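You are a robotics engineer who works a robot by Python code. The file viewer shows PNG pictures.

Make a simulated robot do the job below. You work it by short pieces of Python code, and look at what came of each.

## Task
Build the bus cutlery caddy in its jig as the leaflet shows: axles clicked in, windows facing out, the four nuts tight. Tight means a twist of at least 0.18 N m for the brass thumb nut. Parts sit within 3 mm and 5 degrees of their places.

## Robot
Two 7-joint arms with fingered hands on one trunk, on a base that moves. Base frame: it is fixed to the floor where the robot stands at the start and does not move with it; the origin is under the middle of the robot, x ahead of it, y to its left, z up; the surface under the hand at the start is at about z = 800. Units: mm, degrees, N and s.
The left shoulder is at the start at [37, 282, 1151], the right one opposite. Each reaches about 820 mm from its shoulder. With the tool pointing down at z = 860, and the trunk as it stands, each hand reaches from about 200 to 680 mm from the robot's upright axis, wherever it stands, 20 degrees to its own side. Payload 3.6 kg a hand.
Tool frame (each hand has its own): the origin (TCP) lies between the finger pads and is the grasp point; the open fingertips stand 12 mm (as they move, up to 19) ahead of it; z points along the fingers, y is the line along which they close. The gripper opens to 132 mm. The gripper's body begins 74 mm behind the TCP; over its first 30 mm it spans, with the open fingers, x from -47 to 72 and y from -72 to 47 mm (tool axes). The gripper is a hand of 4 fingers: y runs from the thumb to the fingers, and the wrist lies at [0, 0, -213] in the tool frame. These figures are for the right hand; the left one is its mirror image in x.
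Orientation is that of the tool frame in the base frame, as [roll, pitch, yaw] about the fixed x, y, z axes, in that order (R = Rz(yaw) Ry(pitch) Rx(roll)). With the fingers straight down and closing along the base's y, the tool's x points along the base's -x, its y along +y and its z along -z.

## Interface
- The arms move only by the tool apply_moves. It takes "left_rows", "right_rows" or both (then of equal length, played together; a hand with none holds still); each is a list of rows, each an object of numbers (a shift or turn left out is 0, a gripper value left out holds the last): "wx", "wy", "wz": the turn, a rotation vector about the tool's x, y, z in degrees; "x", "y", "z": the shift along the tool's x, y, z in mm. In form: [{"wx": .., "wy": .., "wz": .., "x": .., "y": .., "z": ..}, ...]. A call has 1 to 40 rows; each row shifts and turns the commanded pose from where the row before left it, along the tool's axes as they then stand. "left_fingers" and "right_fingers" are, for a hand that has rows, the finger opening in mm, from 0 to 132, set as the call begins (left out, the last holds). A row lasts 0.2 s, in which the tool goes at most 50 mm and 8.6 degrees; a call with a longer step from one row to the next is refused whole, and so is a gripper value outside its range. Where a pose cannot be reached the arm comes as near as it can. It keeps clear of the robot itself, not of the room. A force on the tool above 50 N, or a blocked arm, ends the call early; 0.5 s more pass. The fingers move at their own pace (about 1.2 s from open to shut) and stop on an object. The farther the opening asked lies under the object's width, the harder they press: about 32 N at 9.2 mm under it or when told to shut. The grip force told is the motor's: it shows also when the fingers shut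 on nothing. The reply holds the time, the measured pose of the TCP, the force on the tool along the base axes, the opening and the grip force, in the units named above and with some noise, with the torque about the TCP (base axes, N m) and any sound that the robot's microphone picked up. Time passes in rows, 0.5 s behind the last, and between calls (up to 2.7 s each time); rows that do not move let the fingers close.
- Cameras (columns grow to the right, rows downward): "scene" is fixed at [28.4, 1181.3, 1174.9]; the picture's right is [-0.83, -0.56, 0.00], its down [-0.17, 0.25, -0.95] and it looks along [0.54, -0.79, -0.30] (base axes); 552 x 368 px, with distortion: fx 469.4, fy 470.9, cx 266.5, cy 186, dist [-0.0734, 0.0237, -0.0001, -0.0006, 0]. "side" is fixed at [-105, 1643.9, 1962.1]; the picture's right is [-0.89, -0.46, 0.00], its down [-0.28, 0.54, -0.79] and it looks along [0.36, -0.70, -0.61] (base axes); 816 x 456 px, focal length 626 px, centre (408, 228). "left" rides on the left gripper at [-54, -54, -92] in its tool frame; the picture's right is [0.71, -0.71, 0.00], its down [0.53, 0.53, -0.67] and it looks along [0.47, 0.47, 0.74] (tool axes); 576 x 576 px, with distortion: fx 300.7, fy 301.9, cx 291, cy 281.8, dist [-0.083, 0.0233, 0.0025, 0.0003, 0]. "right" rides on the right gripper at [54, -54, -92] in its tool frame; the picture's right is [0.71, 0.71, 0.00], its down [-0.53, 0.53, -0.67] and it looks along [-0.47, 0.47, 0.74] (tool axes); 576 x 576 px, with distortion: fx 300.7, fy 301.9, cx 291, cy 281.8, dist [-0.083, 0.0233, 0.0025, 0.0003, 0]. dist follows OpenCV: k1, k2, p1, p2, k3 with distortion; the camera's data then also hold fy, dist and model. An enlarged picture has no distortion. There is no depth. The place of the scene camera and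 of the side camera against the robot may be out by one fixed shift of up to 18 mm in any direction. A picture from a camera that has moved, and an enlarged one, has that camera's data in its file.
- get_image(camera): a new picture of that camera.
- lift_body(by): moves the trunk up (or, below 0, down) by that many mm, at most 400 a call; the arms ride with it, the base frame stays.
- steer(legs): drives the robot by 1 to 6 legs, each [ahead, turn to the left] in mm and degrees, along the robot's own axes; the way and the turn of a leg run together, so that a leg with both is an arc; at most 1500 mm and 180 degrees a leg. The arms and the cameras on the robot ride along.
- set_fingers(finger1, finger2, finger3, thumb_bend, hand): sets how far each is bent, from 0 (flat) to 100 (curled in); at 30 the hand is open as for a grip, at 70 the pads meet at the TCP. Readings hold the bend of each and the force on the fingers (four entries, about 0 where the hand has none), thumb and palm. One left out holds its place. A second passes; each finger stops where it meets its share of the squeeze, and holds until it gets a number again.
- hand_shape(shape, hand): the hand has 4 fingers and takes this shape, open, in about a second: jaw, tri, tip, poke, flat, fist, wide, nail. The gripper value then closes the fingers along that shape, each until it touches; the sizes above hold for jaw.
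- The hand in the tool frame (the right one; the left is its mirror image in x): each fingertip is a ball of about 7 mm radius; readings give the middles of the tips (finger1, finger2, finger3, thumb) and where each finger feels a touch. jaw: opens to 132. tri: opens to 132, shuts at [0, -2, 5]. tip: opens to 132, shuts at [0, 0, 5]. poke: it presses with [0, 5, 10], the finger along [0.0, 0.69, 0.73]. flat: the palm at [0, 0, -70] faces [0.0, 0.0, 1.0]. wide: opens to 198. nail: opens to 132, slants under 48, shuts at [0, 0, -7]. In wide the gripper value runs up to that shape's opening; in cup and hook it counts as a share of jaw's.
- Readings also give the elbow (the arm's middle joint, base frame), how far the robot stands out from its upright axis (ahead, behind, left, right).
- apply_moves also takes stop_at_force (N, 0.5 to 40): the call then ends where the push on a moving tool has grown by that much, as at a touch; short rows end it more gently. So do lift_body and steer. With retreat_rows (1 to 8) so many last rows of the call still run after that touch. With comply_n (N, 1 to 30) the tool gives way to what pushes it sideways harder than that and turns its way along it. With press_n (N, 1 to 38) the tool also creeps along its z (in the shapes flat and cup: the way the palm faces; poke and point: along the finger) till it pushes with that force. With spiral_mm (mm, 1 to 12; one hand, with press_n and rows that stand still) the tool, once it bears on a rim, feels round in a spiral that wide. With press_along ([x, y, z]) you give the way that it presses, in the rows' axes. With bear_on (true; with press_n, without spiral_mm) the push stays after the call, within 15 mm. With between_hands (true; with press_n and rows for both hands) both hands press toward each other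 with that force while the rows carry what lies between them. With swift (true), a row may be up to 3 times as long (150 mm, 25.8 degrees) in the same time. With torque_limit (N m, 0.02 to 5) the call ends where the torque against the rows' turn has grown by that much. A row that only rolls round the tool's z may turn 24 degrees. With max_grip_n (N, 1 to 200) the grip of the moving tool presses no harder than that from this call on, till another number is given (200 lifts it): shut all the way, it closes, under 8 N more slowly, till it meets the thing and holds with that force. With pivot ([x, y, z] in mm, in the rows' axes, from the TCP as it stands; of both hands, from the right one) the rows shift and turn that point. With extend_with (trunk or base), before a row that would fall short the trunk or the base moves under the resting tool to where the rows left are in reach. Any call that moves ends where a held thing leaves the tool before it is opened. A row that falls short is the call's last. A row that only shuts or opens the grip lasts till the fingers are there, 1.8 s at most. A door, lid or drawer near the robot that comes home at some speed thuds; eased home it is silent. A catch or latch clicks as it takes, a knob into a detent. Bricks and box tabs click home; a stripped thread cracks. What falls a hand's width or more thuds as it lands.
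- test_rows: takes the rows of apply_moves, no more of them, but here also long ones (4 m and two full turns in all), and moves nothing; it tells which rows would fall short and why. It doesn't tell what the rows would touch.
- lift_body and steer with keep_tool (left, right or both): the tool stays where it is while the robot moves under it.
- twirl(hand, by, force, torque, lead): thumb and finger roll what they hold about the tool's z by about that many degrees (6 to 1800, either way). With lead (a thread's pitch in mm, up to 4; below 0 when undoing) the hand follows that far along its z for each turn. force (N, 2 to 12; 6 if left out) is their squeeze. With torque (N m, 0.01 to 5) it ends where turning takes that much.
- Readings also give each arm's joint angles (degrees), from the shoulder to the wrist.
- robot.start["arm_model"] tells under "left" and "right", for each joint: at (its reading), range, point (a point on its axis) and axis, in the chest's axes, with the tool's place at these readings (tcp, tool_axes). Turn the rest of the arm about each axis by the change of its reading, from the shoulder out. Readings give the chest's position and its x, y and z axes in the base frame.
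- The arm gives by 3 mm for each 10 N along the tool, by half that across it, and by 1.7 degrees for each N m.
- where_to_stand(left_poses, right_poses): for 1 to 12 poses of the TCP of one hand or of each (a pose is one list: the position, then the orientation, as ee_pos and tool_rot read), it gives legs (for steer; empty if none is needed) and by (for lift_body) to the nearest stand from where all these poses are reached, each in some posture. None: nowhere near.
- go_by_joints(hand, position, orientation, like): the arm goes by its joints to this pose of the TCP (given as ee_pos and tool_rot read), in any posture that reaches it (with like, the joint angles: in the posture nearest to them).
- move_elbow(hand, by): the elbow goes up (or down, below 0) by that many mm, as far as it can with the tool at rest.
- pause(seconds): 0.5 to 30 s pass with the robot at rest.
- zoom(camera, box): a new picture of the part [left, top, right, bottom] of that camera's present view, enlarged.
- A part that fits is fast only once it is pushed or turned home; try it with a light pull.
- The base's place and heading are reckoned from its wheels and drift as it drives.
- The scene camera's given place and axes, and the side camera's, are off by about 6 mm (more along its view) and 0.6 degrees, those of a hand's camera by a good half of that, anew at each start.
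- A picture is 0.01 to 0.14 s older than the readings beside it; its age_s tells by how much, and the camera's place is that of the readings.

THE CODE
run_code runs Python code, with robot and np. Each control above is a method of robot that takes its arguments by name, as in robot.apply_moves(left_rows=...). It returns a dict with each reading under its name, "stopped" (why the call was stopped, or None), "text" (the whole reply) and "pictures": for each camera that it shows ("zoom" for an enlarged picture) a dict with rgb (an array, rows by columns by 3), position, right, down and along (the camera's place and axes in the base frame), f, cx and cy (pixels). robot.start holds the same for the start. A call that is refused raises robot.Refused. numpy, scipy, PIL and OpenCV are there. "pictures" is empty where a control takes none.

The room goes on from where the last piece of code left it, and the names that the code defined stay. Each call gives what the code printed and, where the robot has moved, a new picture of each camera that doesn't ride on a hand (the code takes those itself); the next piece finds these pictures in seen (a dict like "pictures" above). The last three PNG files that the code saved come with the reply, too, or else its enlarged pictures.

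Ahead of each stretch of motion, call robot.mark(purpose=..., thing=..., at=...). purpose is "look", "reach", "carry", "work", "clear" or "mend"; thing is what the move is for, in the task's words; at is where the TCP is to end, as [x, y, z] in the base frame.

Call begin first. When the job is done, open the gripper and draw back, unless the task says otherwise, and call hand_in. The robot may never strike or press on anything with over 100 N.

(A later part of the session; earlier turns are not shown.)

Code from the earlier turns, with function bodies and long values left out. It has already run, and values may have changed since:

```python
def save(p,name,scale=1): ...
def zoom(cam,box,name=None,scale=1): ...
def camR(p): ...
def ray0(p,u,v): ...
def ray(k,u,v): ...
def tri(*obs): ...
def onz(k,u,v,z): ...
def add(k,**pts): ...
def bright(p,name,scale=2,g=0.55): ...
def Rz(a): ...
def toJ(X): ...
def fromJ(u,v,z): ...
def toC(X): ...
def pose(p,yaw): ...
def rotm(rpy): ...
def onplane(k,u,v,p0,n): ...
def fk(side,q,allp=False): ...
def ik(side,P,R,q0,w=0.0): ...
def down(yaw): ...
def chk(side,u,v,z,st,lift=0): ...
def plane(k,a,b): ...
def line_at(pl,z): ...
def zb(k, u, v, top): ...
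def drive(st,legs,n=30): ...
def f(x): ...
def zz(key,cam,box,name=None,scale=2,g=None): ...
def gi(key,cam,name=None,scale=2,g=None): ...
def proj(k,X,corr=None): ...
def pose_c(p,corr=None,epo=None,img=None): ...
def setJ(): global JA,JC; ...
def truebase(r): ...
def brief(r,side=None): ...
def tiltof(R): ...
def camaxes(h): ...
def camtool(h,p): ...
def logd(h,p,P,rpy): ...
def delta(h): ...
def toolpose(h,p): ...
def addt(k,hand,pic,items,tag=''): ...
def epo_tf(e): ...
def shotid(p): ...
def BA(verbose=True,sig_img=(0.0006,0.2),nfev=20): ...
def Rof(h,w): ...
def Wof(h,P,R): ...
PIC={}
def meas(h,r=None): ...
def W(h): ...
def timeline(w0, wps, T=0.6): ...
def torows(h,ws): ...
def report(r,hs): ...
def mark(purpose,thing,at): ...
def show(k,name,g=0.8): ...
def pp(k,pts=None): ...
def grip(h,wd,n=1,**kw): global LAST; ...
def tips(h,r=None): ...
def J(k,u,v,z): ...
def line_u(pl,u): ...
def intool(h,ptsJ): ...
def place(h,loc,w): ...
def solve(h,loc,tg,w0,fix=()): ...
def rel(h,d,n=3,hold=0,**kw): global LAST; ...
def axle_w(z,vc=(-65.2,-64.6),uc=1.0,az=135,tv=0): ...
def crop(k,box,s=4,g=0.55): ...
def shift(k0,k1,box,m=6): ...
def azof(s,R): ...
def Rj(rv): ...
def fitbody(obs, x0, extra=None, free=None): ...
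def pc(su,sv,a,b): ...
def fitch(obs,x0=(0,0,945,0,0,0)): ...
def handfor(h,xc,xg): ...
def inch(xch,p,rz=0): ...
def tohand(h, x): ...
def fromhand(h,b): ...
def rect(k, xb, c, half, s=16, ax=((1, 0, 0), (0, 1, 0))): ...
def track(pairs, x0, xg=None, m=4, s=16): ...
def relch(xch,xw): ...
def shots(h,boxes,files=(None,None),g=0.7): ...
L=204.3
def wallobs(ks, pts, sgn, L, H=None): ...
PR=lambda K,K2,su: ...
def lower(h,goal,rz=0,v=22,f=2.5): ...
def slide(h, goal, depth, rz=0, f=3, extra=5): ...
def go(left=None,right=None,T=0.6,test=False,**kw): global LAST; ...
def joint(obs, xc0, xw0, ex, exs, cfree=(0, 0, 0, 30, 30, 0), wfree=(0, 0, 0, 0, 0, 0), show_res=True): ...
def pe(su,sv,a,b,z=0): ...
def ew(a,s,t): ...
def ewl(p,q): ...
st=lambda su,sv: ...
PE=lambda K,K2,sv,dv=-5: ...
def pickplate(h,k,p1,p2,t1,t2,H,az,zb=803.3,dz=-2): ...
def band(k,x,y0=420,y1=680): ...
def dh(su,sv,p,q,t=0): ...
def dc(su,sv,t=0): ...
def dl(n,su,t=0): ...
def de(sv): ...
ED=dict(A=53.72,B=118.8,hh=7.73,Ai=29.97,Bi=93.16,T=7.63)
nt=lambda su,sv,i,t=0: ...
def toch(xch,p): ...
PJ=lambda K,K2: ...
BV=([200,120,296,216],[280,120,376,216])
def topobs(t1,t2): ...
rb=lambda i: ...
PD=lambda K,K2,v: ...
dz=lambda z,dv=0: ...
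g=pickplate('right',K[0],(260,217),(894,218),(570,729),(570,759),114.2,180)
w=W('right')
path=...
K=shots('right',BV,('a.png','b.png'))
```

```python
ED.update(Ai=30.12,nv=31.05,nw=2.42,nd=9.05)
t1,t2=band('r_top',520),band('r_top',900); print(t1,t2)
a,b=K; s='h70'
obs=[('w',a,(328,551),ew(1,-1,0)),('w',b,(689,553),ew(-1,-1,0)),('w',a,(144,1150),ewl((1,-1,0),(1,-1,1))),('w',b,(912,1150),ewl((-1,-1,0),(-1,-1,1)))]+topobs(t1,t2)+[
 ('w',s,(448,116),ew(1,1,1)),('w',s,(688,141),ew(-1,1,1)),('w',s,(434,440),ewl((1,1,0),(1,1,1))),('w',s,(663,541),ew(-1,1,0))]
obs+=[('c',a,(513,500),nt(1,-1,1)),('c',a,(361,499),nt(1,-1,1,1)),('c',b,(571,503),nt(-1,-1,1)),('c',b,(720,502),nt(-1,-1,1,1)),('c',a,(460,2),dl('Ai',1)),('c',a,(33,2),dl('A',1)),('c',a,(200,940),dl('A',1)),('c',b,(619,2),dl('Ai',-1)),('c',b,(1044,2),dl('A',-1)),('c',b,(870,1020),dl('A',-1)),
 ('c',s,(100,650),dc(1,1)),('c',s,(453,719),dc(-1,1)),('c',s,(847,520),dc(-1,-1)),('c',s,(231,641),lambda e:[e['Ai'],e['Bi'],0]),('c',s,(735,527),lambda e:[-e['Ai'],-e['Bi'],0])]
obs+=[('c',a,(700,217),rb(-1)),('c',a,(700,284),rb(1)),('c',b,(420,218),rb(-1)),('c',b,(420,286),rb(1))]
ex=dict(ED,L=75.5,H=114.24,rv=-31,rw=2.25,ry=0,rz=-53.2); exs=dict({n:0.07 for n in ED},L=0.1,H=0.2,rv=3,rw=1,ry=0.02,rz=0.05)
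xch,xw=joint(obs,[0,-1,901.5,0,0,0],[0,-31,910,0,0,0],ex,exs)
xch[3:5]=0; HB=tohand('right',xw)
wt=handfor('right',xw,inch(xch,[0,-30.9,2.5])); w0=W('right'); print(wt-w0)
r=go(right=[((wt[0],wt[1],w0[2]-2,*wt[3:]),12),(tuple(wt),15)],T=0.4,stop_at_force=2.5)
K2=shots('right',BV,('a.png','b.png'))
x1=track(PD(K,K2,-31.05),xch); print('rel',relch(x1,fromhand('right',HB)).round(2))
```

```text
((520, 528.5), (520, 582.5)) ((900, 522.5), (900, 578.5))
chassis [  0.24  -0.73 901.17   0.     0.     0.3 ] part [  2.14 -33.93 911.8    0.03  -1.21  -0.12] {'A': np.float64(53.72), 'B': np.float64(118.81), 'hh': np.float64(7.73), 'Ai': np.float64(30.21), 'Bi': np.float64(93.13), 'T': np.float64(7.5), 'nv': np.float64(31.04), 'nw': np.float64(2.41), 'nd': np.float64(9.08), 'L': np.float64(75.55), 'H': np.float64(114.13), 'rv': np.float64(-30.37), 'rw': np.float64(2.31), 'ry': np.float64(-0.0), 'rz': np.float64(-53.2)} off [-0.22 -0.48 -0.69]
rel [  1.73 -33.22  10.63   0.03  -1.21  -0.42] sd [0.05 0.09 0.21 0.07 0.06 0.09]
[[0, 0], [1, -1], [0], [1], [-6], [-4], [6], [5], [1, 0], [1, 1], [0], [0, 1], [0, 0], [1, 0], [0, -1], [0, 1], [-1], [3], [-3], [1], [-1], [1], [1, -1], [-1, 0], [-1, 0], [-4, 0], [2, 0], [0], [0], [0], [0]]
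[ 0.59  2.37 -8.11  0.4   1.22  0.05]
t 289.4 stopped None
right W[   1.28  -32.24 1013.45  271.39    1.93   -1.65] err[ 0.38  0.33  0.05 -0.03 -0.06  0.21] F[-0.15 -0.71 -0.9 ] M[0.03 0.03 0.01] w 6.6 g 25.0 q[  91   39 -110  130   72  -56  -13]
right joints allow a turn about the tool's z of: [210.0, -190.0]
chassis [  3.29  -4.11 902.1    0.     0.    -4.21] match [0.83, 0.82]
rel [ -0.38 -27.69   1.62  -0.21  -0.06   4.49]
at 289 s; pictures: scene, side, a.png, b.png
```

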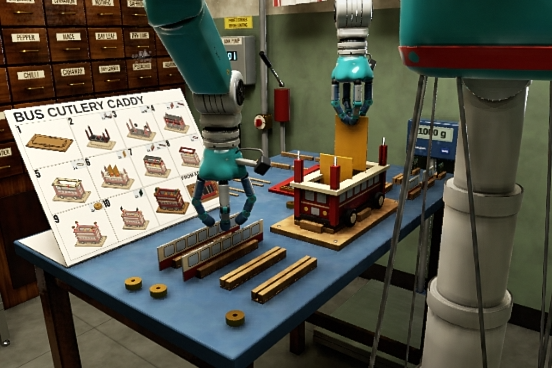

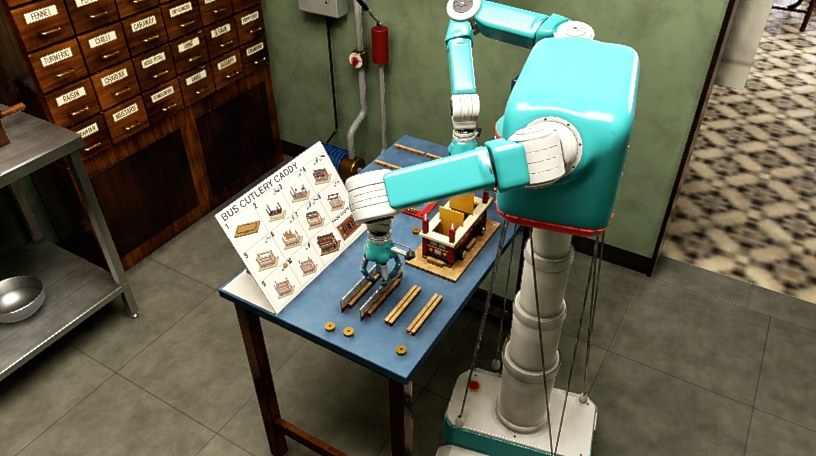

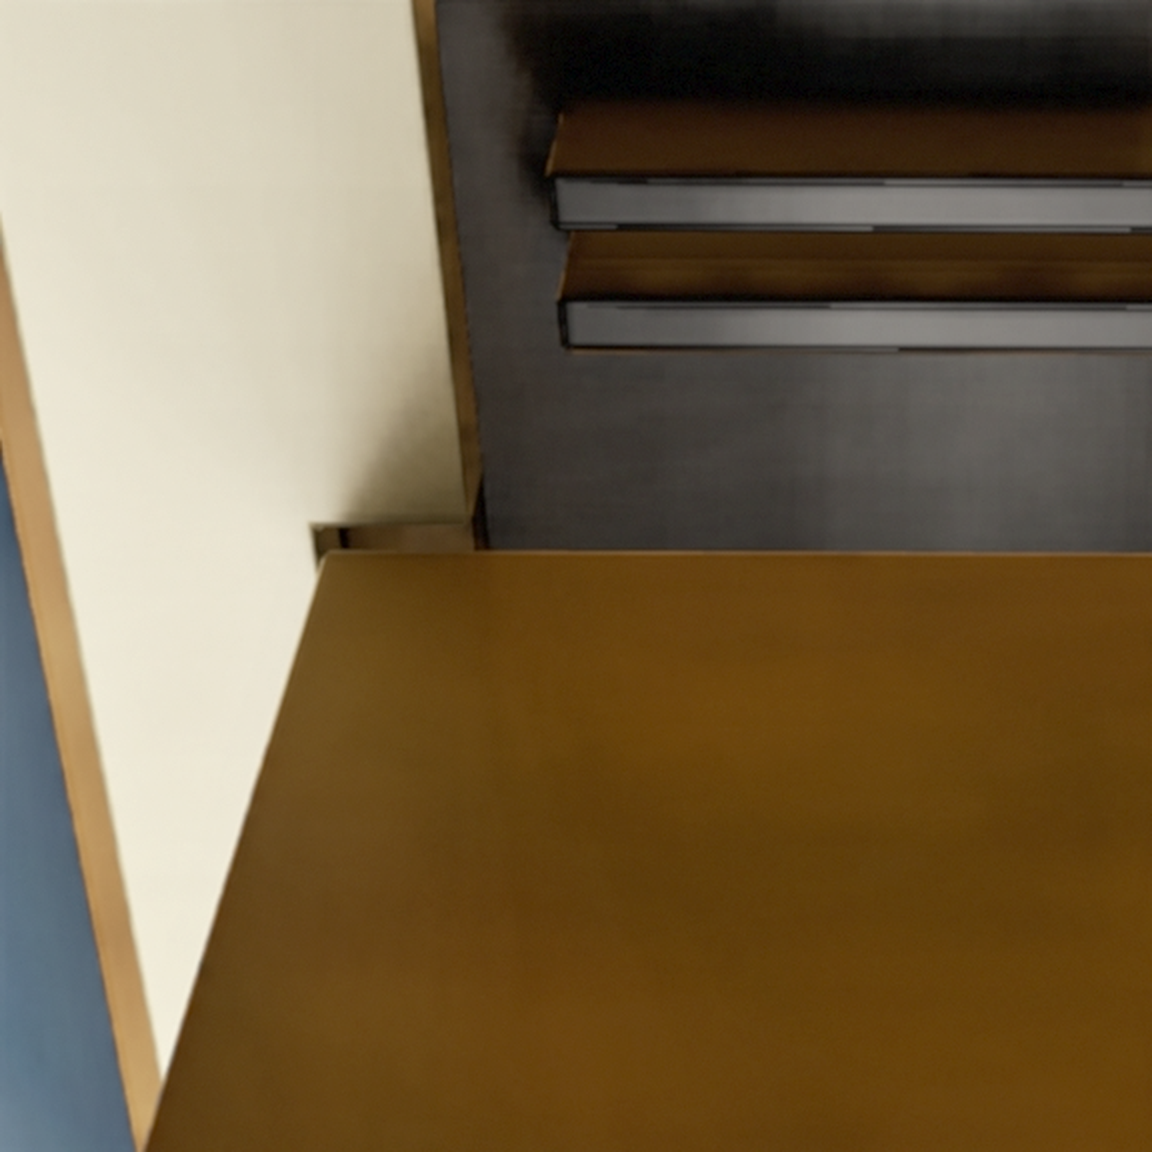

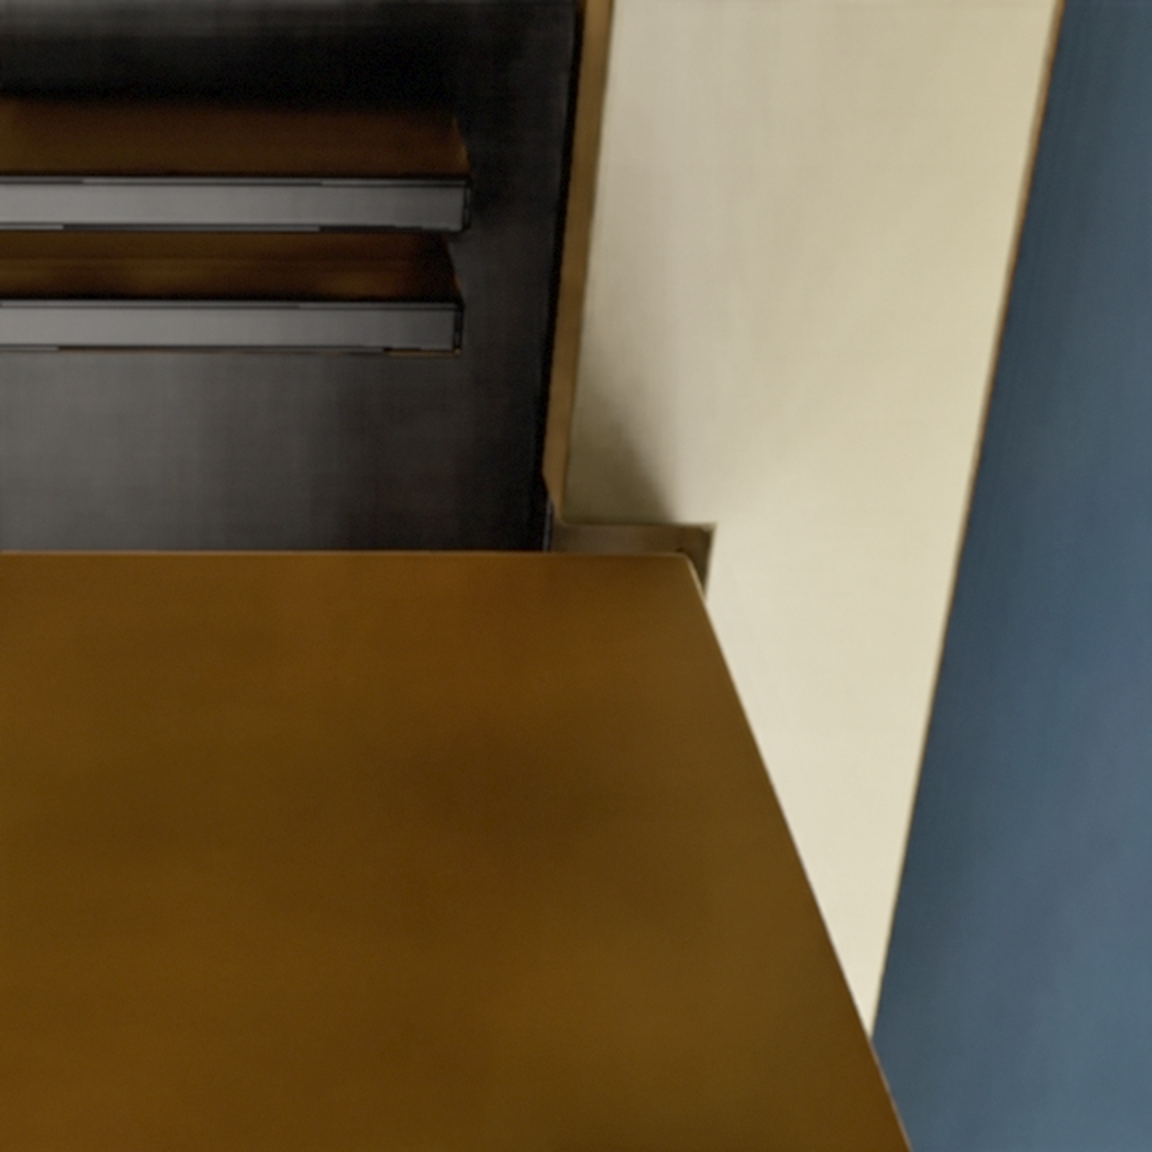

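```python
a,b=K2; E=dict(ED,Ai=30.21,nv=31.04,nw=2.41,nd=9.08)
x1=fitch([(a,(309,522),nt(1,-1,1,1)(E)),(b,(717,522),nt(-1,-1,1,1)(E))],(0,0,902,0,0,0)); e=relch(x1,fromhand('right',HB)); print('rel',e.round(2))
x2=track([(K[0],a,[27,-30.4,-53.2],(5,7)),(K[1],b,[-27,-30.4,-53.2],(5,7))],xch); print('rel',relch(x2,fromhand('right',HB)).round(2))
xch=x1; K=K2; h='right'
if abs(e[1]+31.05)<1.0:
    wt=handfor(h,fromhand(h,HB),inch(xch,[0,-30.95,0.7])); w0=W(h); print('move',(wt-w0).round(2))
    dz=lambda z,dv=0:tuple(wt+np.array([0,dv,z-0.7,0,0,0]))
    r=go(right=[(tuple(wt),4),(dz(-4),10),(dz(-50,0.45),25)],T=0.4,stop_at_force=2.5)
    K2=shots('right',BV,('a.png','b.png'),0.5)
```

```text
chassis [  0.39  -0.6  901.55  -0.    -0.     0.37] res [-0.  0.  0. -0.]
rel [  0.29 -31.1    2.17  -0.21  -0.06  -0.1 ]
chassis [  0.27  -0.38 901.17  -0.     0.     0.36] match [0.96, 0.97]
rel [  0.42 -31.32   2.55  -0.21  -0.06  -0.09]
move [-0.18 -0.25 -1.47  0.1   0.06 -0.21]
t 293.1 stopped None
right W[  1.07 -33.22 960.38 271.47   1.96  -1.66] err[-0.04 -1.18 -0.9  -0.02 -0.02  0.2 ] F[-0.29 -0.22 -0.7 ] M[0.02 0.01 0.  ] w 6.3 g 24.5 q[  84   36 -113  124   64  -55  -12]
right joints allow a turn about the tool's z of: [230.0, -180.0]
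at 293 s; pictures: scene, side, a.png, b.png
```

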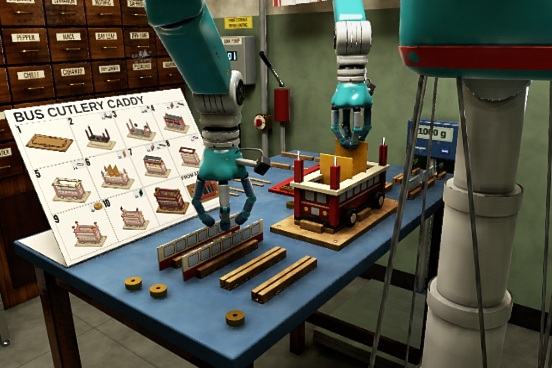

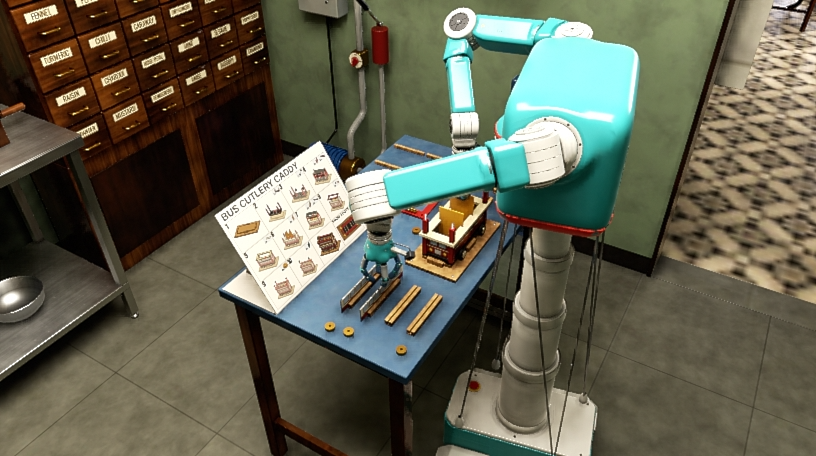

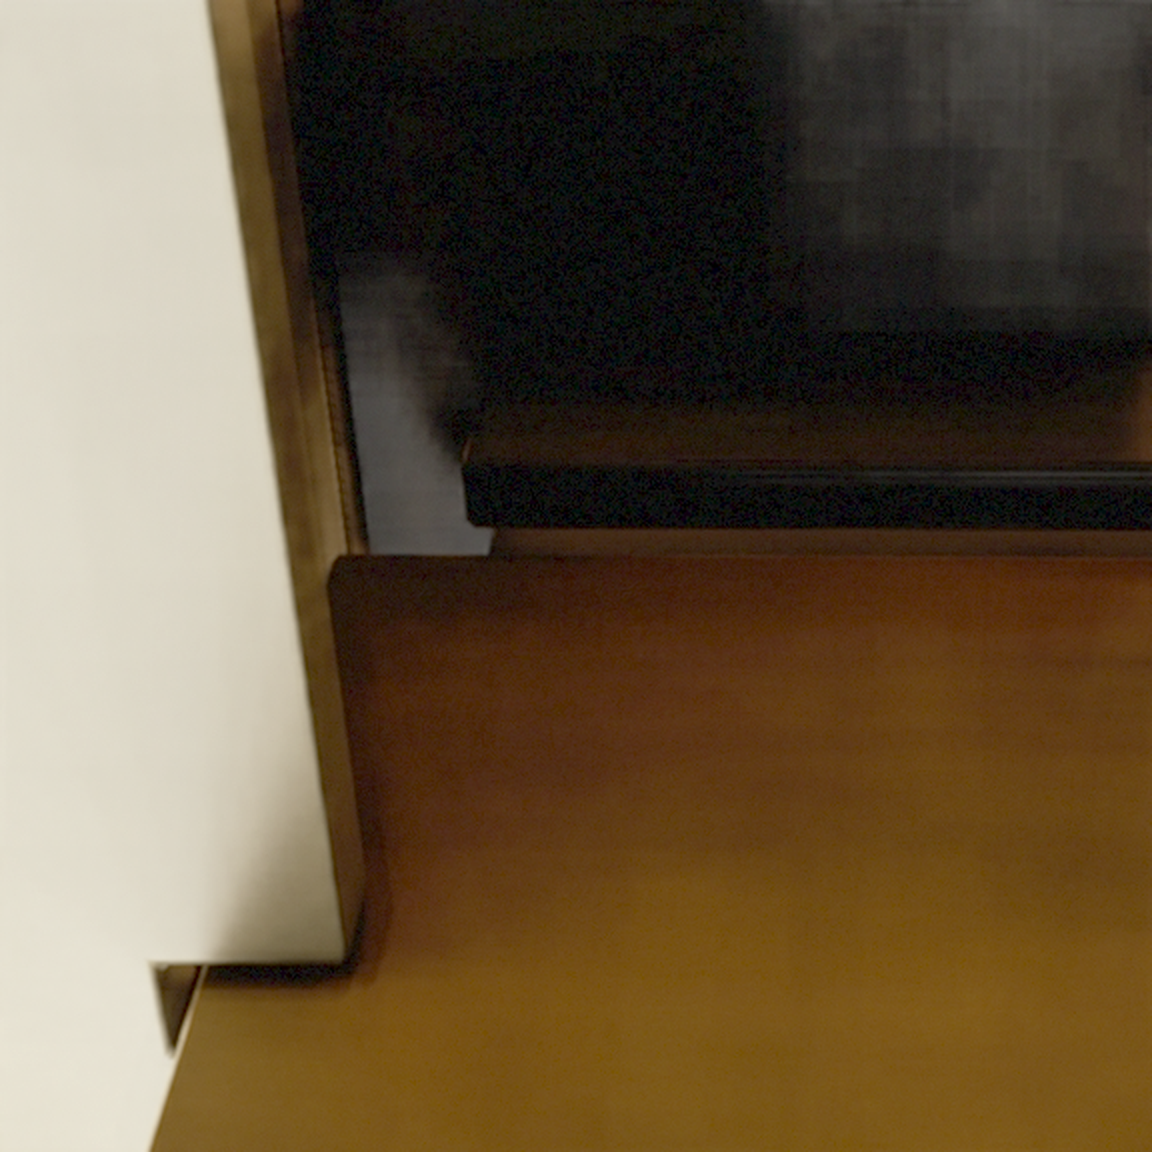

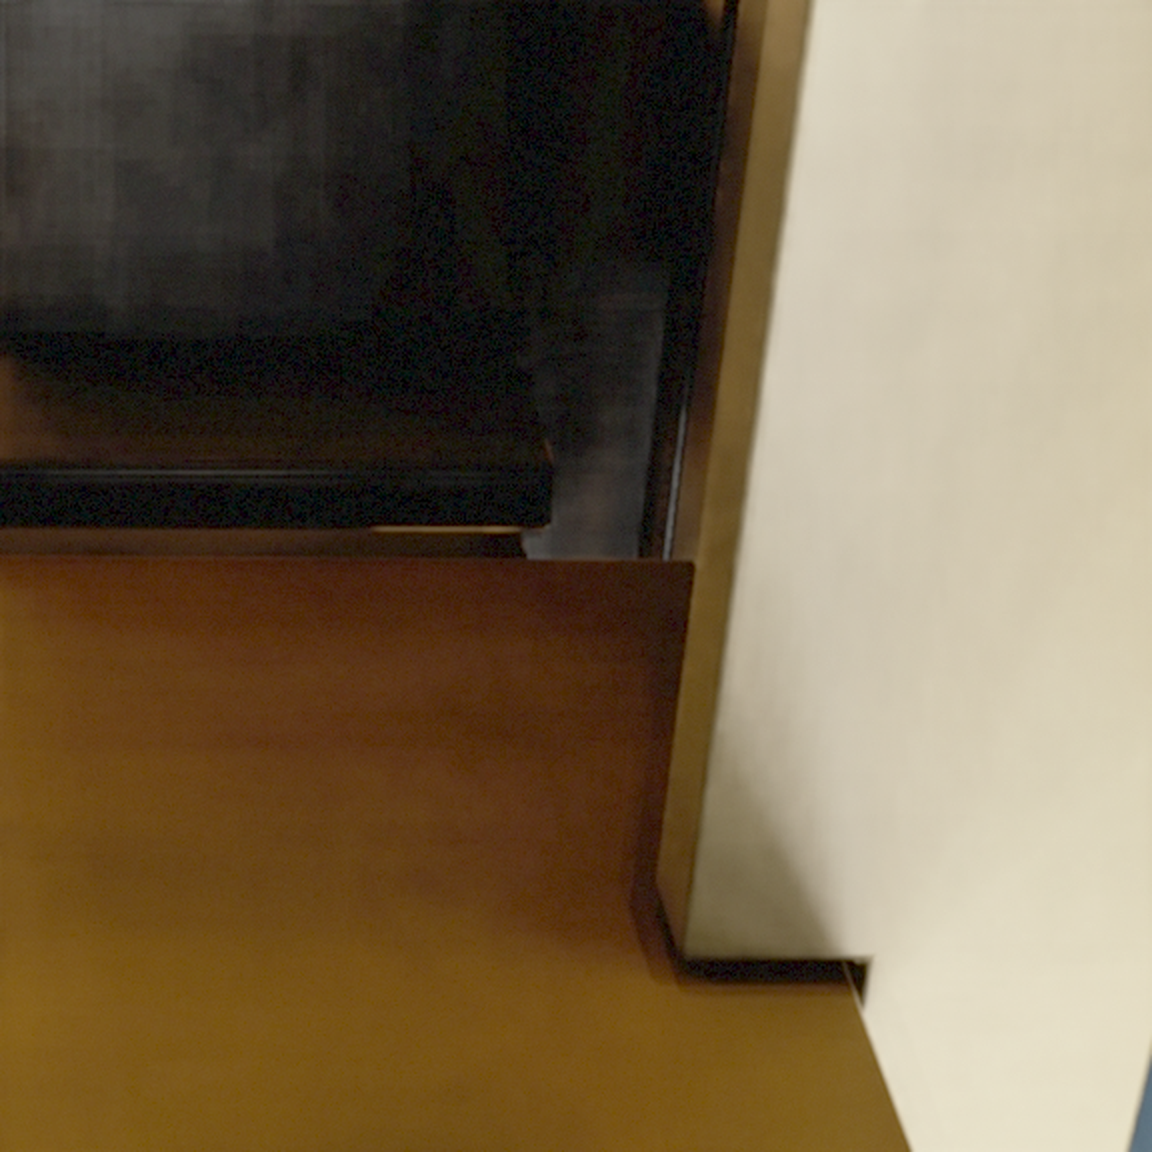

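```python
w=W('right')
r=go(right=[((w[0],w[1]+0.15,w[2]-7,*w[3:]),10),((w[0],w[1]+0.15,w[2]-18,*w[3:]),20),((w[0],w[1]+0.15,w[2]-27,*w[3:]),10)],T=0.4,stop_at_force=2.5)
K2=shots('right',([200,120,376,296],),('a.png',),0.5)
zz('h71','scene',[280,120,400,220],'b.png',2,0.7)
print(meas('left')); show(PIC['left'],'c.png',0.7)
```

```text
t 295.8 stopped stopped in row 11 (right hand): the force on the tool changed by as much as was asked; the commanded pose now lies on the row's line, as far along as the tool got
right W[  0.65 -31.93 939.5  271.38   1.93  -1.61] err[-0.42  1.14  6.12 -0.09 -0.03  0.05] F[0.17 0.41 1.6 ] M[-0.02 -0.01  0.02] w 6.1 g 25.0 q[  81   34 -114  121   62  -54  -12]
right joints allow a turn about the tool's z of: [240.0, -180.0]
stopped in row 11 (right hand): the force on the tool changed by as much as was asked; the commanded pose now lies on the row's line, as far along as the tool got
[  59.67  300.01  881.55 -180.01   -0.04   -0.09]
at 296 s; pictures: scene, side, a.png, b.png, c.png
```

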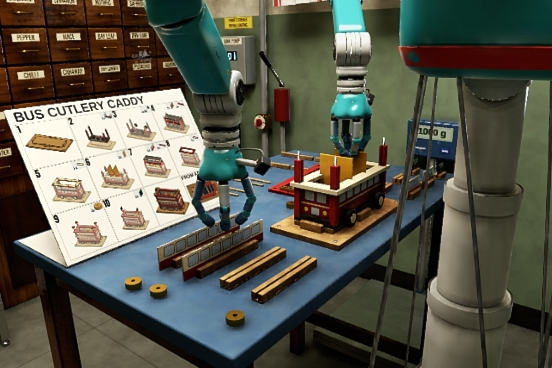

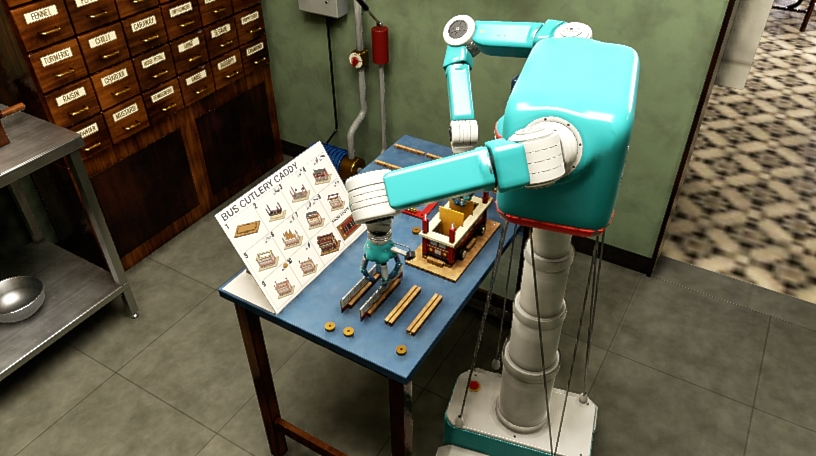

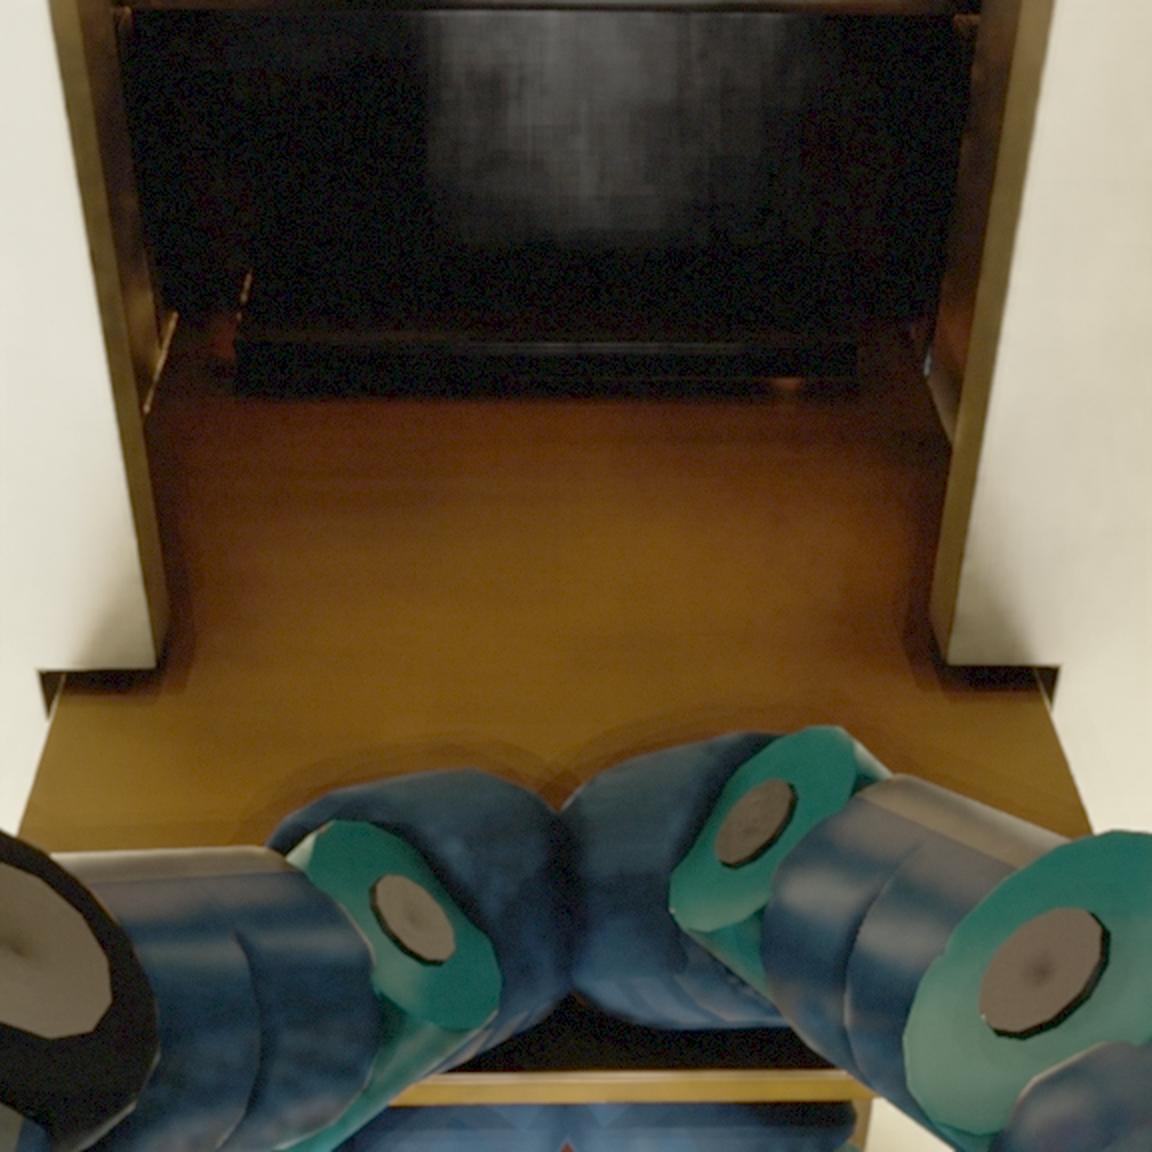

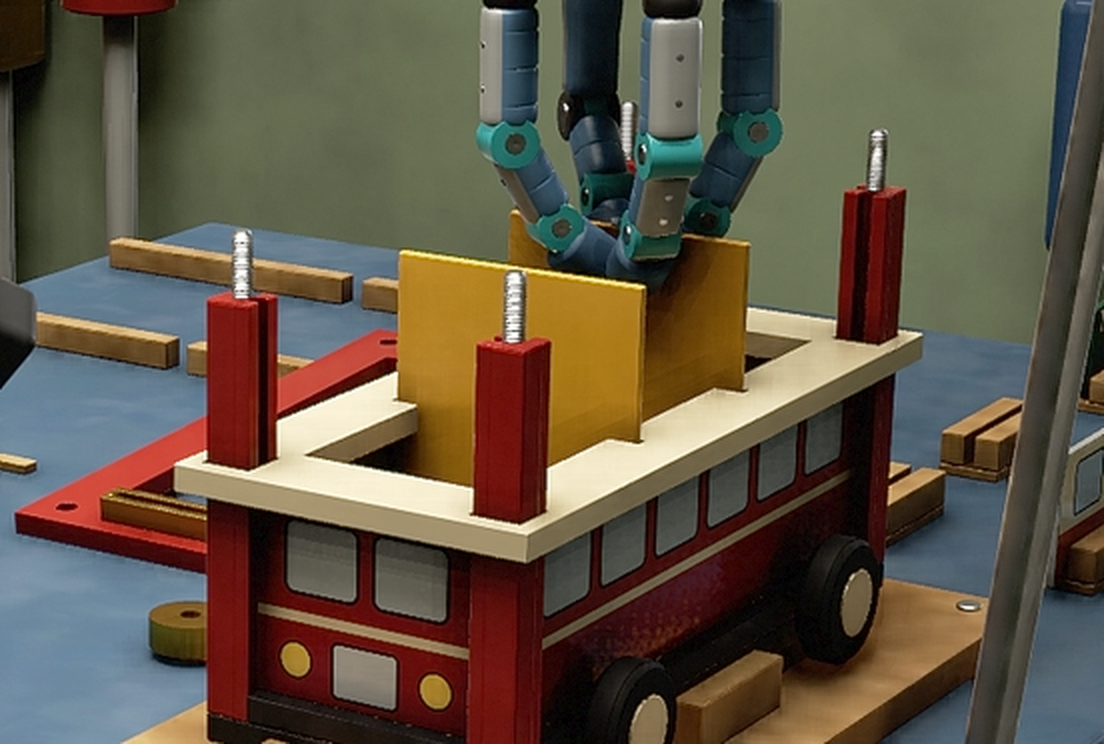

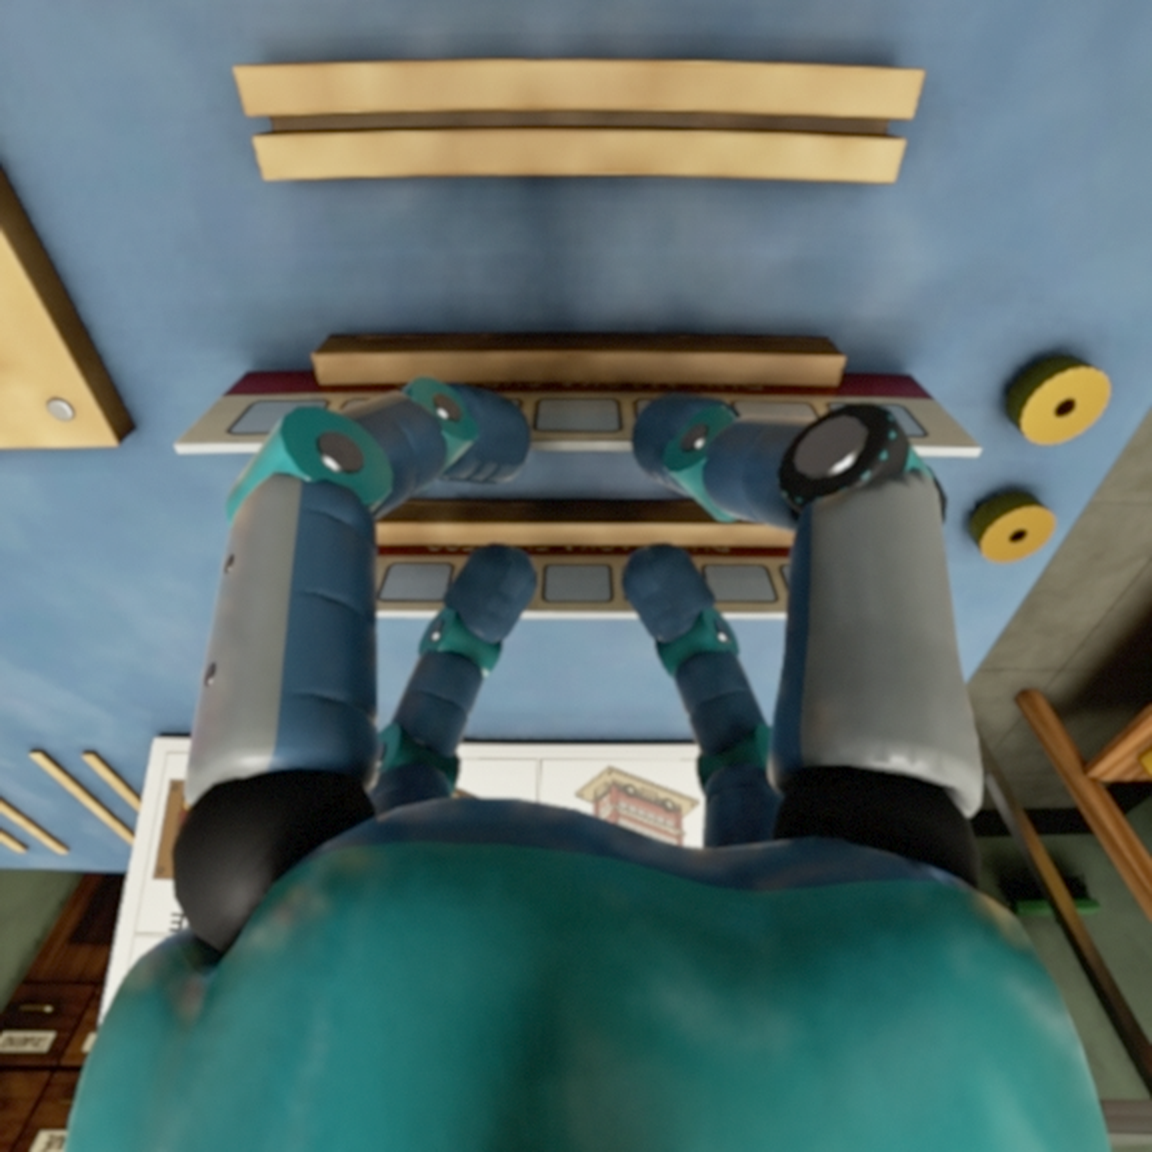

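```python
k=PIC['left']
xw,res=fitbody(wallobs([k]*4,[(247,372),(911,376),(173,444),(982,447)],-1,L),[60,299,803,0,0,0],[43.3],free=[0,0,0,3,3,0]); print(xw.round(2),res.round(1).ravel())
top=xw[:3]+Rj(xw[3:6])@np.array([0,0,xw[6]]); print(top)
mark('clear','second divider',(1,-32,1000))
r=grip('right',33)
w=W('right')
pr=[((w[0],w[1],965,*w[3:]),70),((8,-45,1002,275),130),((12,-165,985,320),170),((-52,-221,905,356),150),((-69.3,-229.7,881,360),70)]
pl=[((top[0],top[1],top[2]-0.7,-180+xw[5],0,0),30)]
mark('reach','upper long wall',(top[0],top[1],top[2]))
r=go(left=pl,right=pr)
r=grip('left',0,n=2,max_grip_n=25)
show(PIC['left'],'a.png',0.7); show(PIC['right'],'b.png',0.7)
```

```text
[ 60.73 298.54 803.41   0.03  -0.3   -0.23  43.25] [-0.7 -0.   0.1 -0.8  0.6 -0.  -0.1  0.7]
[ 60.51 298.52 846.66]
t 296.9 stopped None
right W[  0.54 -32.32 939.02 271.35   1.98  -1.62] err[-0.52  0.76  5.64 -0.12  0.01  0.04] F[-0.02  0.3  -0.2 ] M[ 0.01 -0.04  0.03] w 33.8 g 0.1 q[  81   34 -114  121   62  -54  -12]
right joints allow a turn about the tool's z of: [240.0, -180.0]
tips [[22.8, 0.1, 5.1], [-0.3, 23.0, 5.2], [-24.1, -0.4, 5.3], [-0.1, -22.9, 5.3]] forces [0.0, 0.0, 0.0, 0.0, 0.0, 0.0] bend [60.0, 60.0, 60.0, 60.0] {}
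t 301.4 stopped None
left W[  61.05  297.52  846.43 -179.87    0.02   -0.13] err[ 0.54 -1.    0.47  0.35  0.02 -0.13] F[-1.81 -1.52 -0.2 ] M[-0.    0.03 -0.02] w 35.1 g 0.2 q[  67   35 -108   87 -108   49 -162]
right W[ -68.14 -229.9   881.05  360.55   -0.11   -0.46] err[ 1.16 -0.2   0.05  0.55 -0.11 -0.46] F[ 0.62 -0.26 -0.7 ] M[ 0.04 -0.01  0.02] w 33.8 g 0.0 q[  59   62 -127  134   22  -55 -101]
left joints allow a turn about the tool's z of: [10.0, -360.0]
right joints allow a turn about the tool's z of: [360.0, -90.0]
t 303.3 stopped None
left W[  61.24  297.79  846.   -179.89    0.02   -0.13] err[ 0.74 -0.72  0.04  0.34  0.02 -0.13] F[ 0.01 -0.1  -0.4 ] M[-0.01 -0.01 -0.07] w 4.9 g 25.3 q[  67   35 -108   87 -108   49 -162]
left joints allow a turn about the tool's z of: [10.0, -360.0]
tips [[-8.6, 0.6, 5.0], [0.0, 7.2, 3.5], [6.3, 0.1, 4.8], [-0.1, -6.5, 3.6]] forces [22.8, 23.9, 26.6, 0.0, 23.1, 0.1] bend [70.0, 70.0, 70.0, 68.0] {'left_touch': [[-6.1, 2.7, 6.8], [-2.2, 4.0, 6.0], [4.2, -1.7, 6.6], [1.8, -5.3, 3.6]]}
at 303 s; pictures: scene, side, a.png, b.png
```

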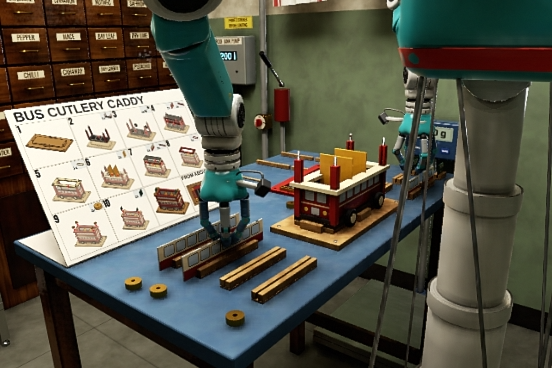

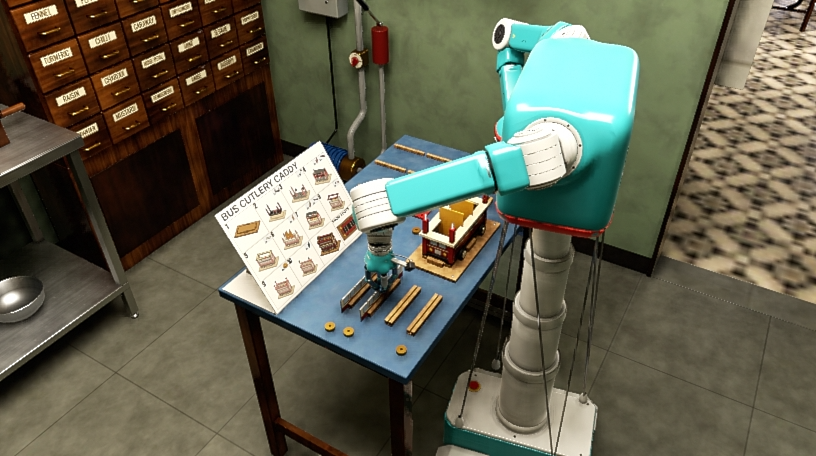

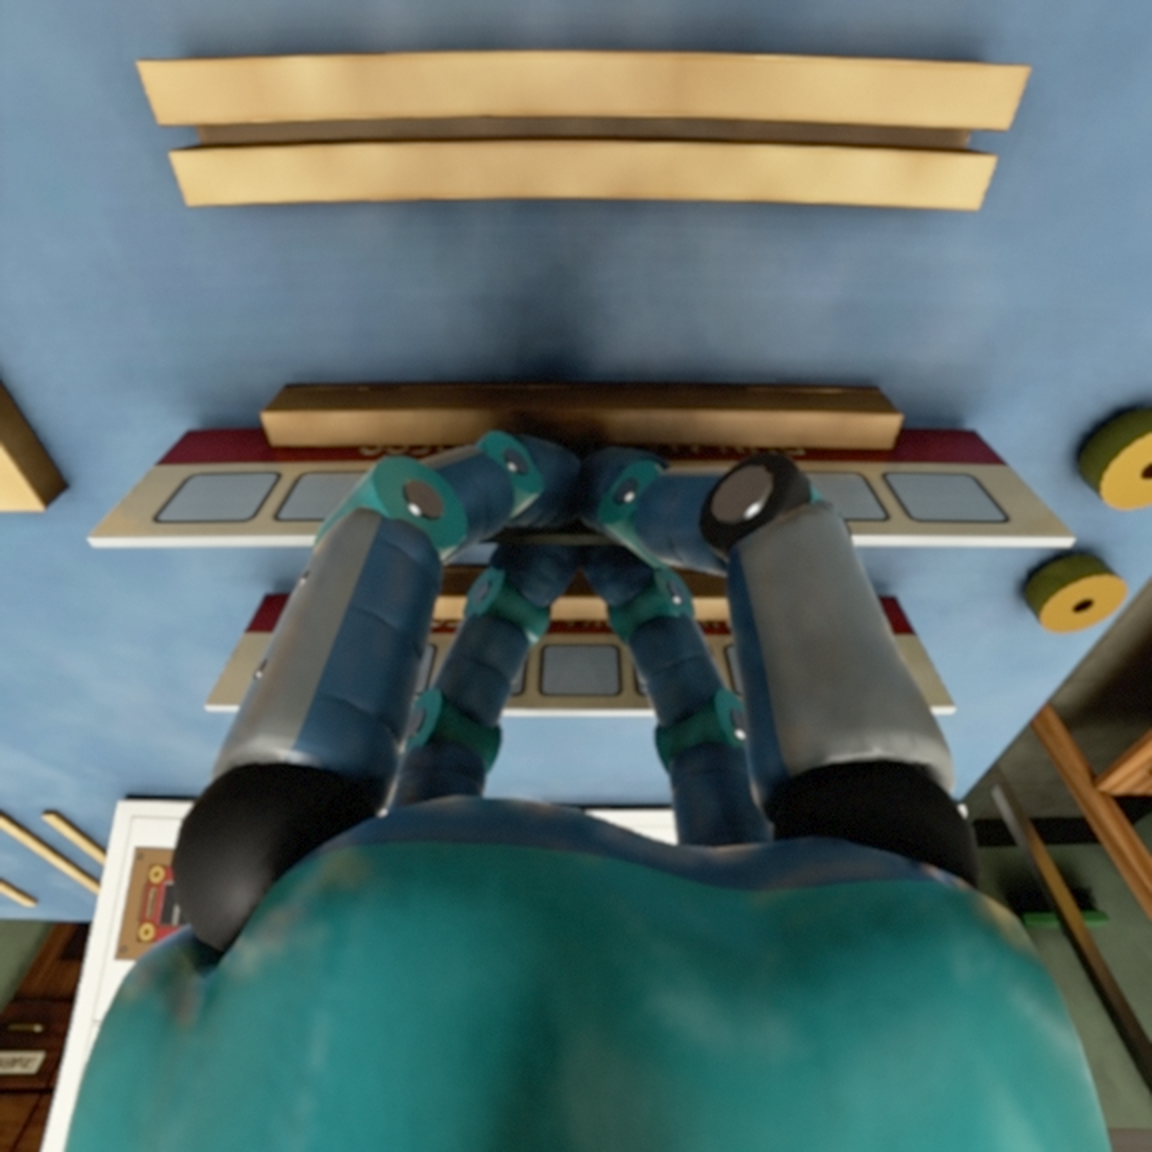

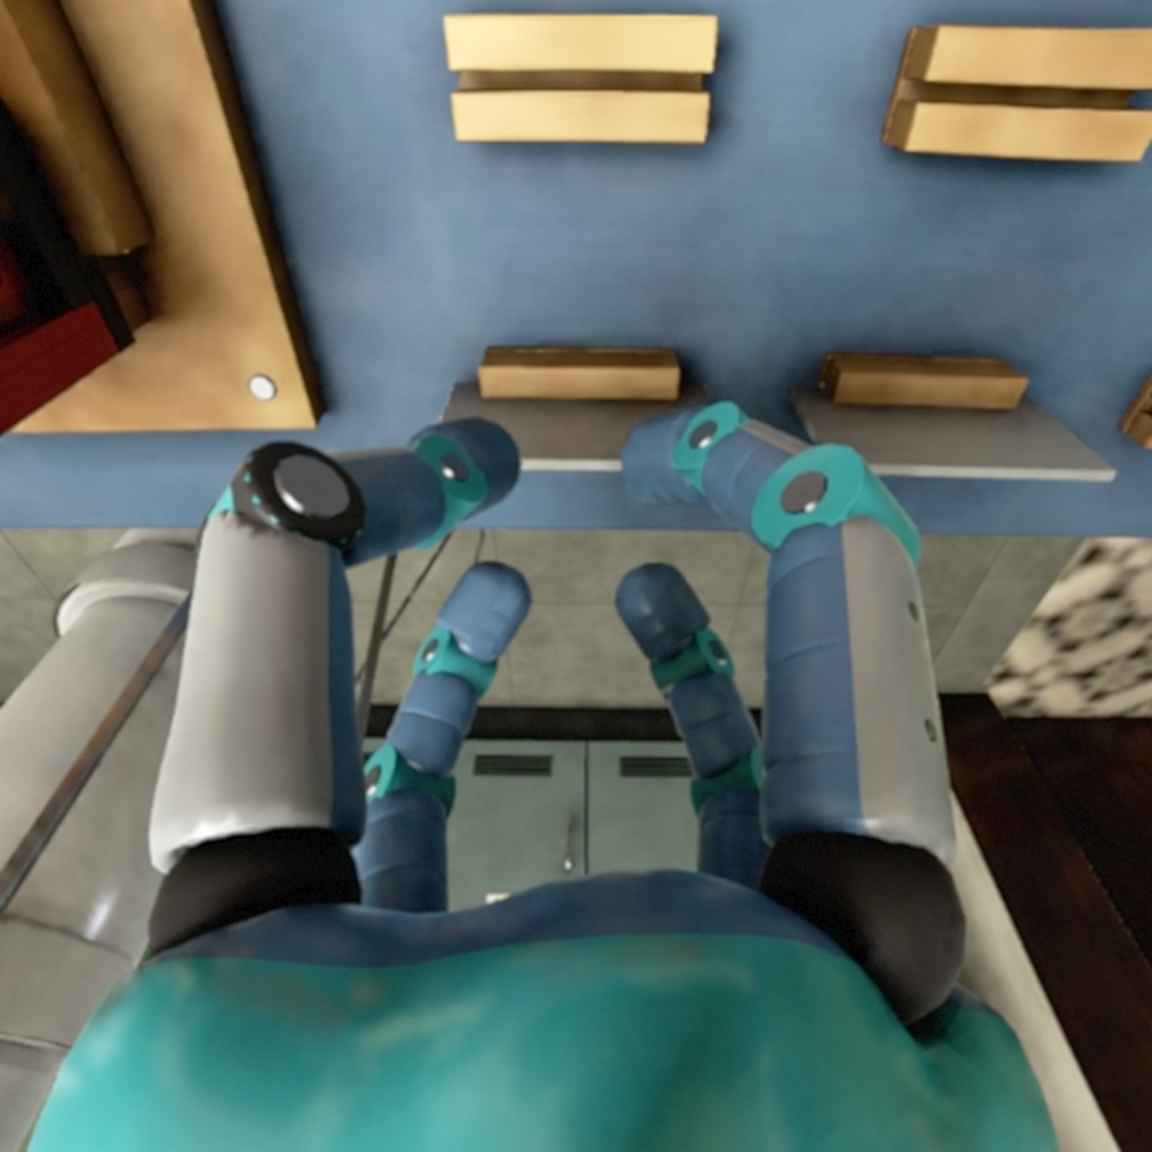

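```python
wl=W('left')
path=[((wl[0],wl[1],872,wl[3],wl[4],wl[5]),60),((wl[0],wl[1],920,-180),130),((55,255,1025,-115),150),((41.5,20,1025,-12),150),((41.5,-1.5,1012,0,1.0,0),60)]
mark('carry','upper long wall',(41.5,-1.5,944))
r=go(left=path)
BU=([30,175,150,295],[432,175,552,295])
K=shots('left',BU,('a.png','b.png'))
zz('h72','scene',[280,105,400,200],'c.png',2,0.7)
```

```text
t 310.0 stopped None
left W[  40.2    -1.33 1013.46   -0.28    1.09    0.11] err[-1.3   0.17  1.46 -0.28  0.09  0.11] F[ 0.32 -0.28 -0.2 ] M[-0.02  0.02  0.02] w 4.9 g 25.0 q[  82    1  -86   82 -100   78   40]
left joints allow a turn about the tool's z of: [210.0, -140.0]
at 310 s; pictures: scene, side, a.png, b.png, c.png
```

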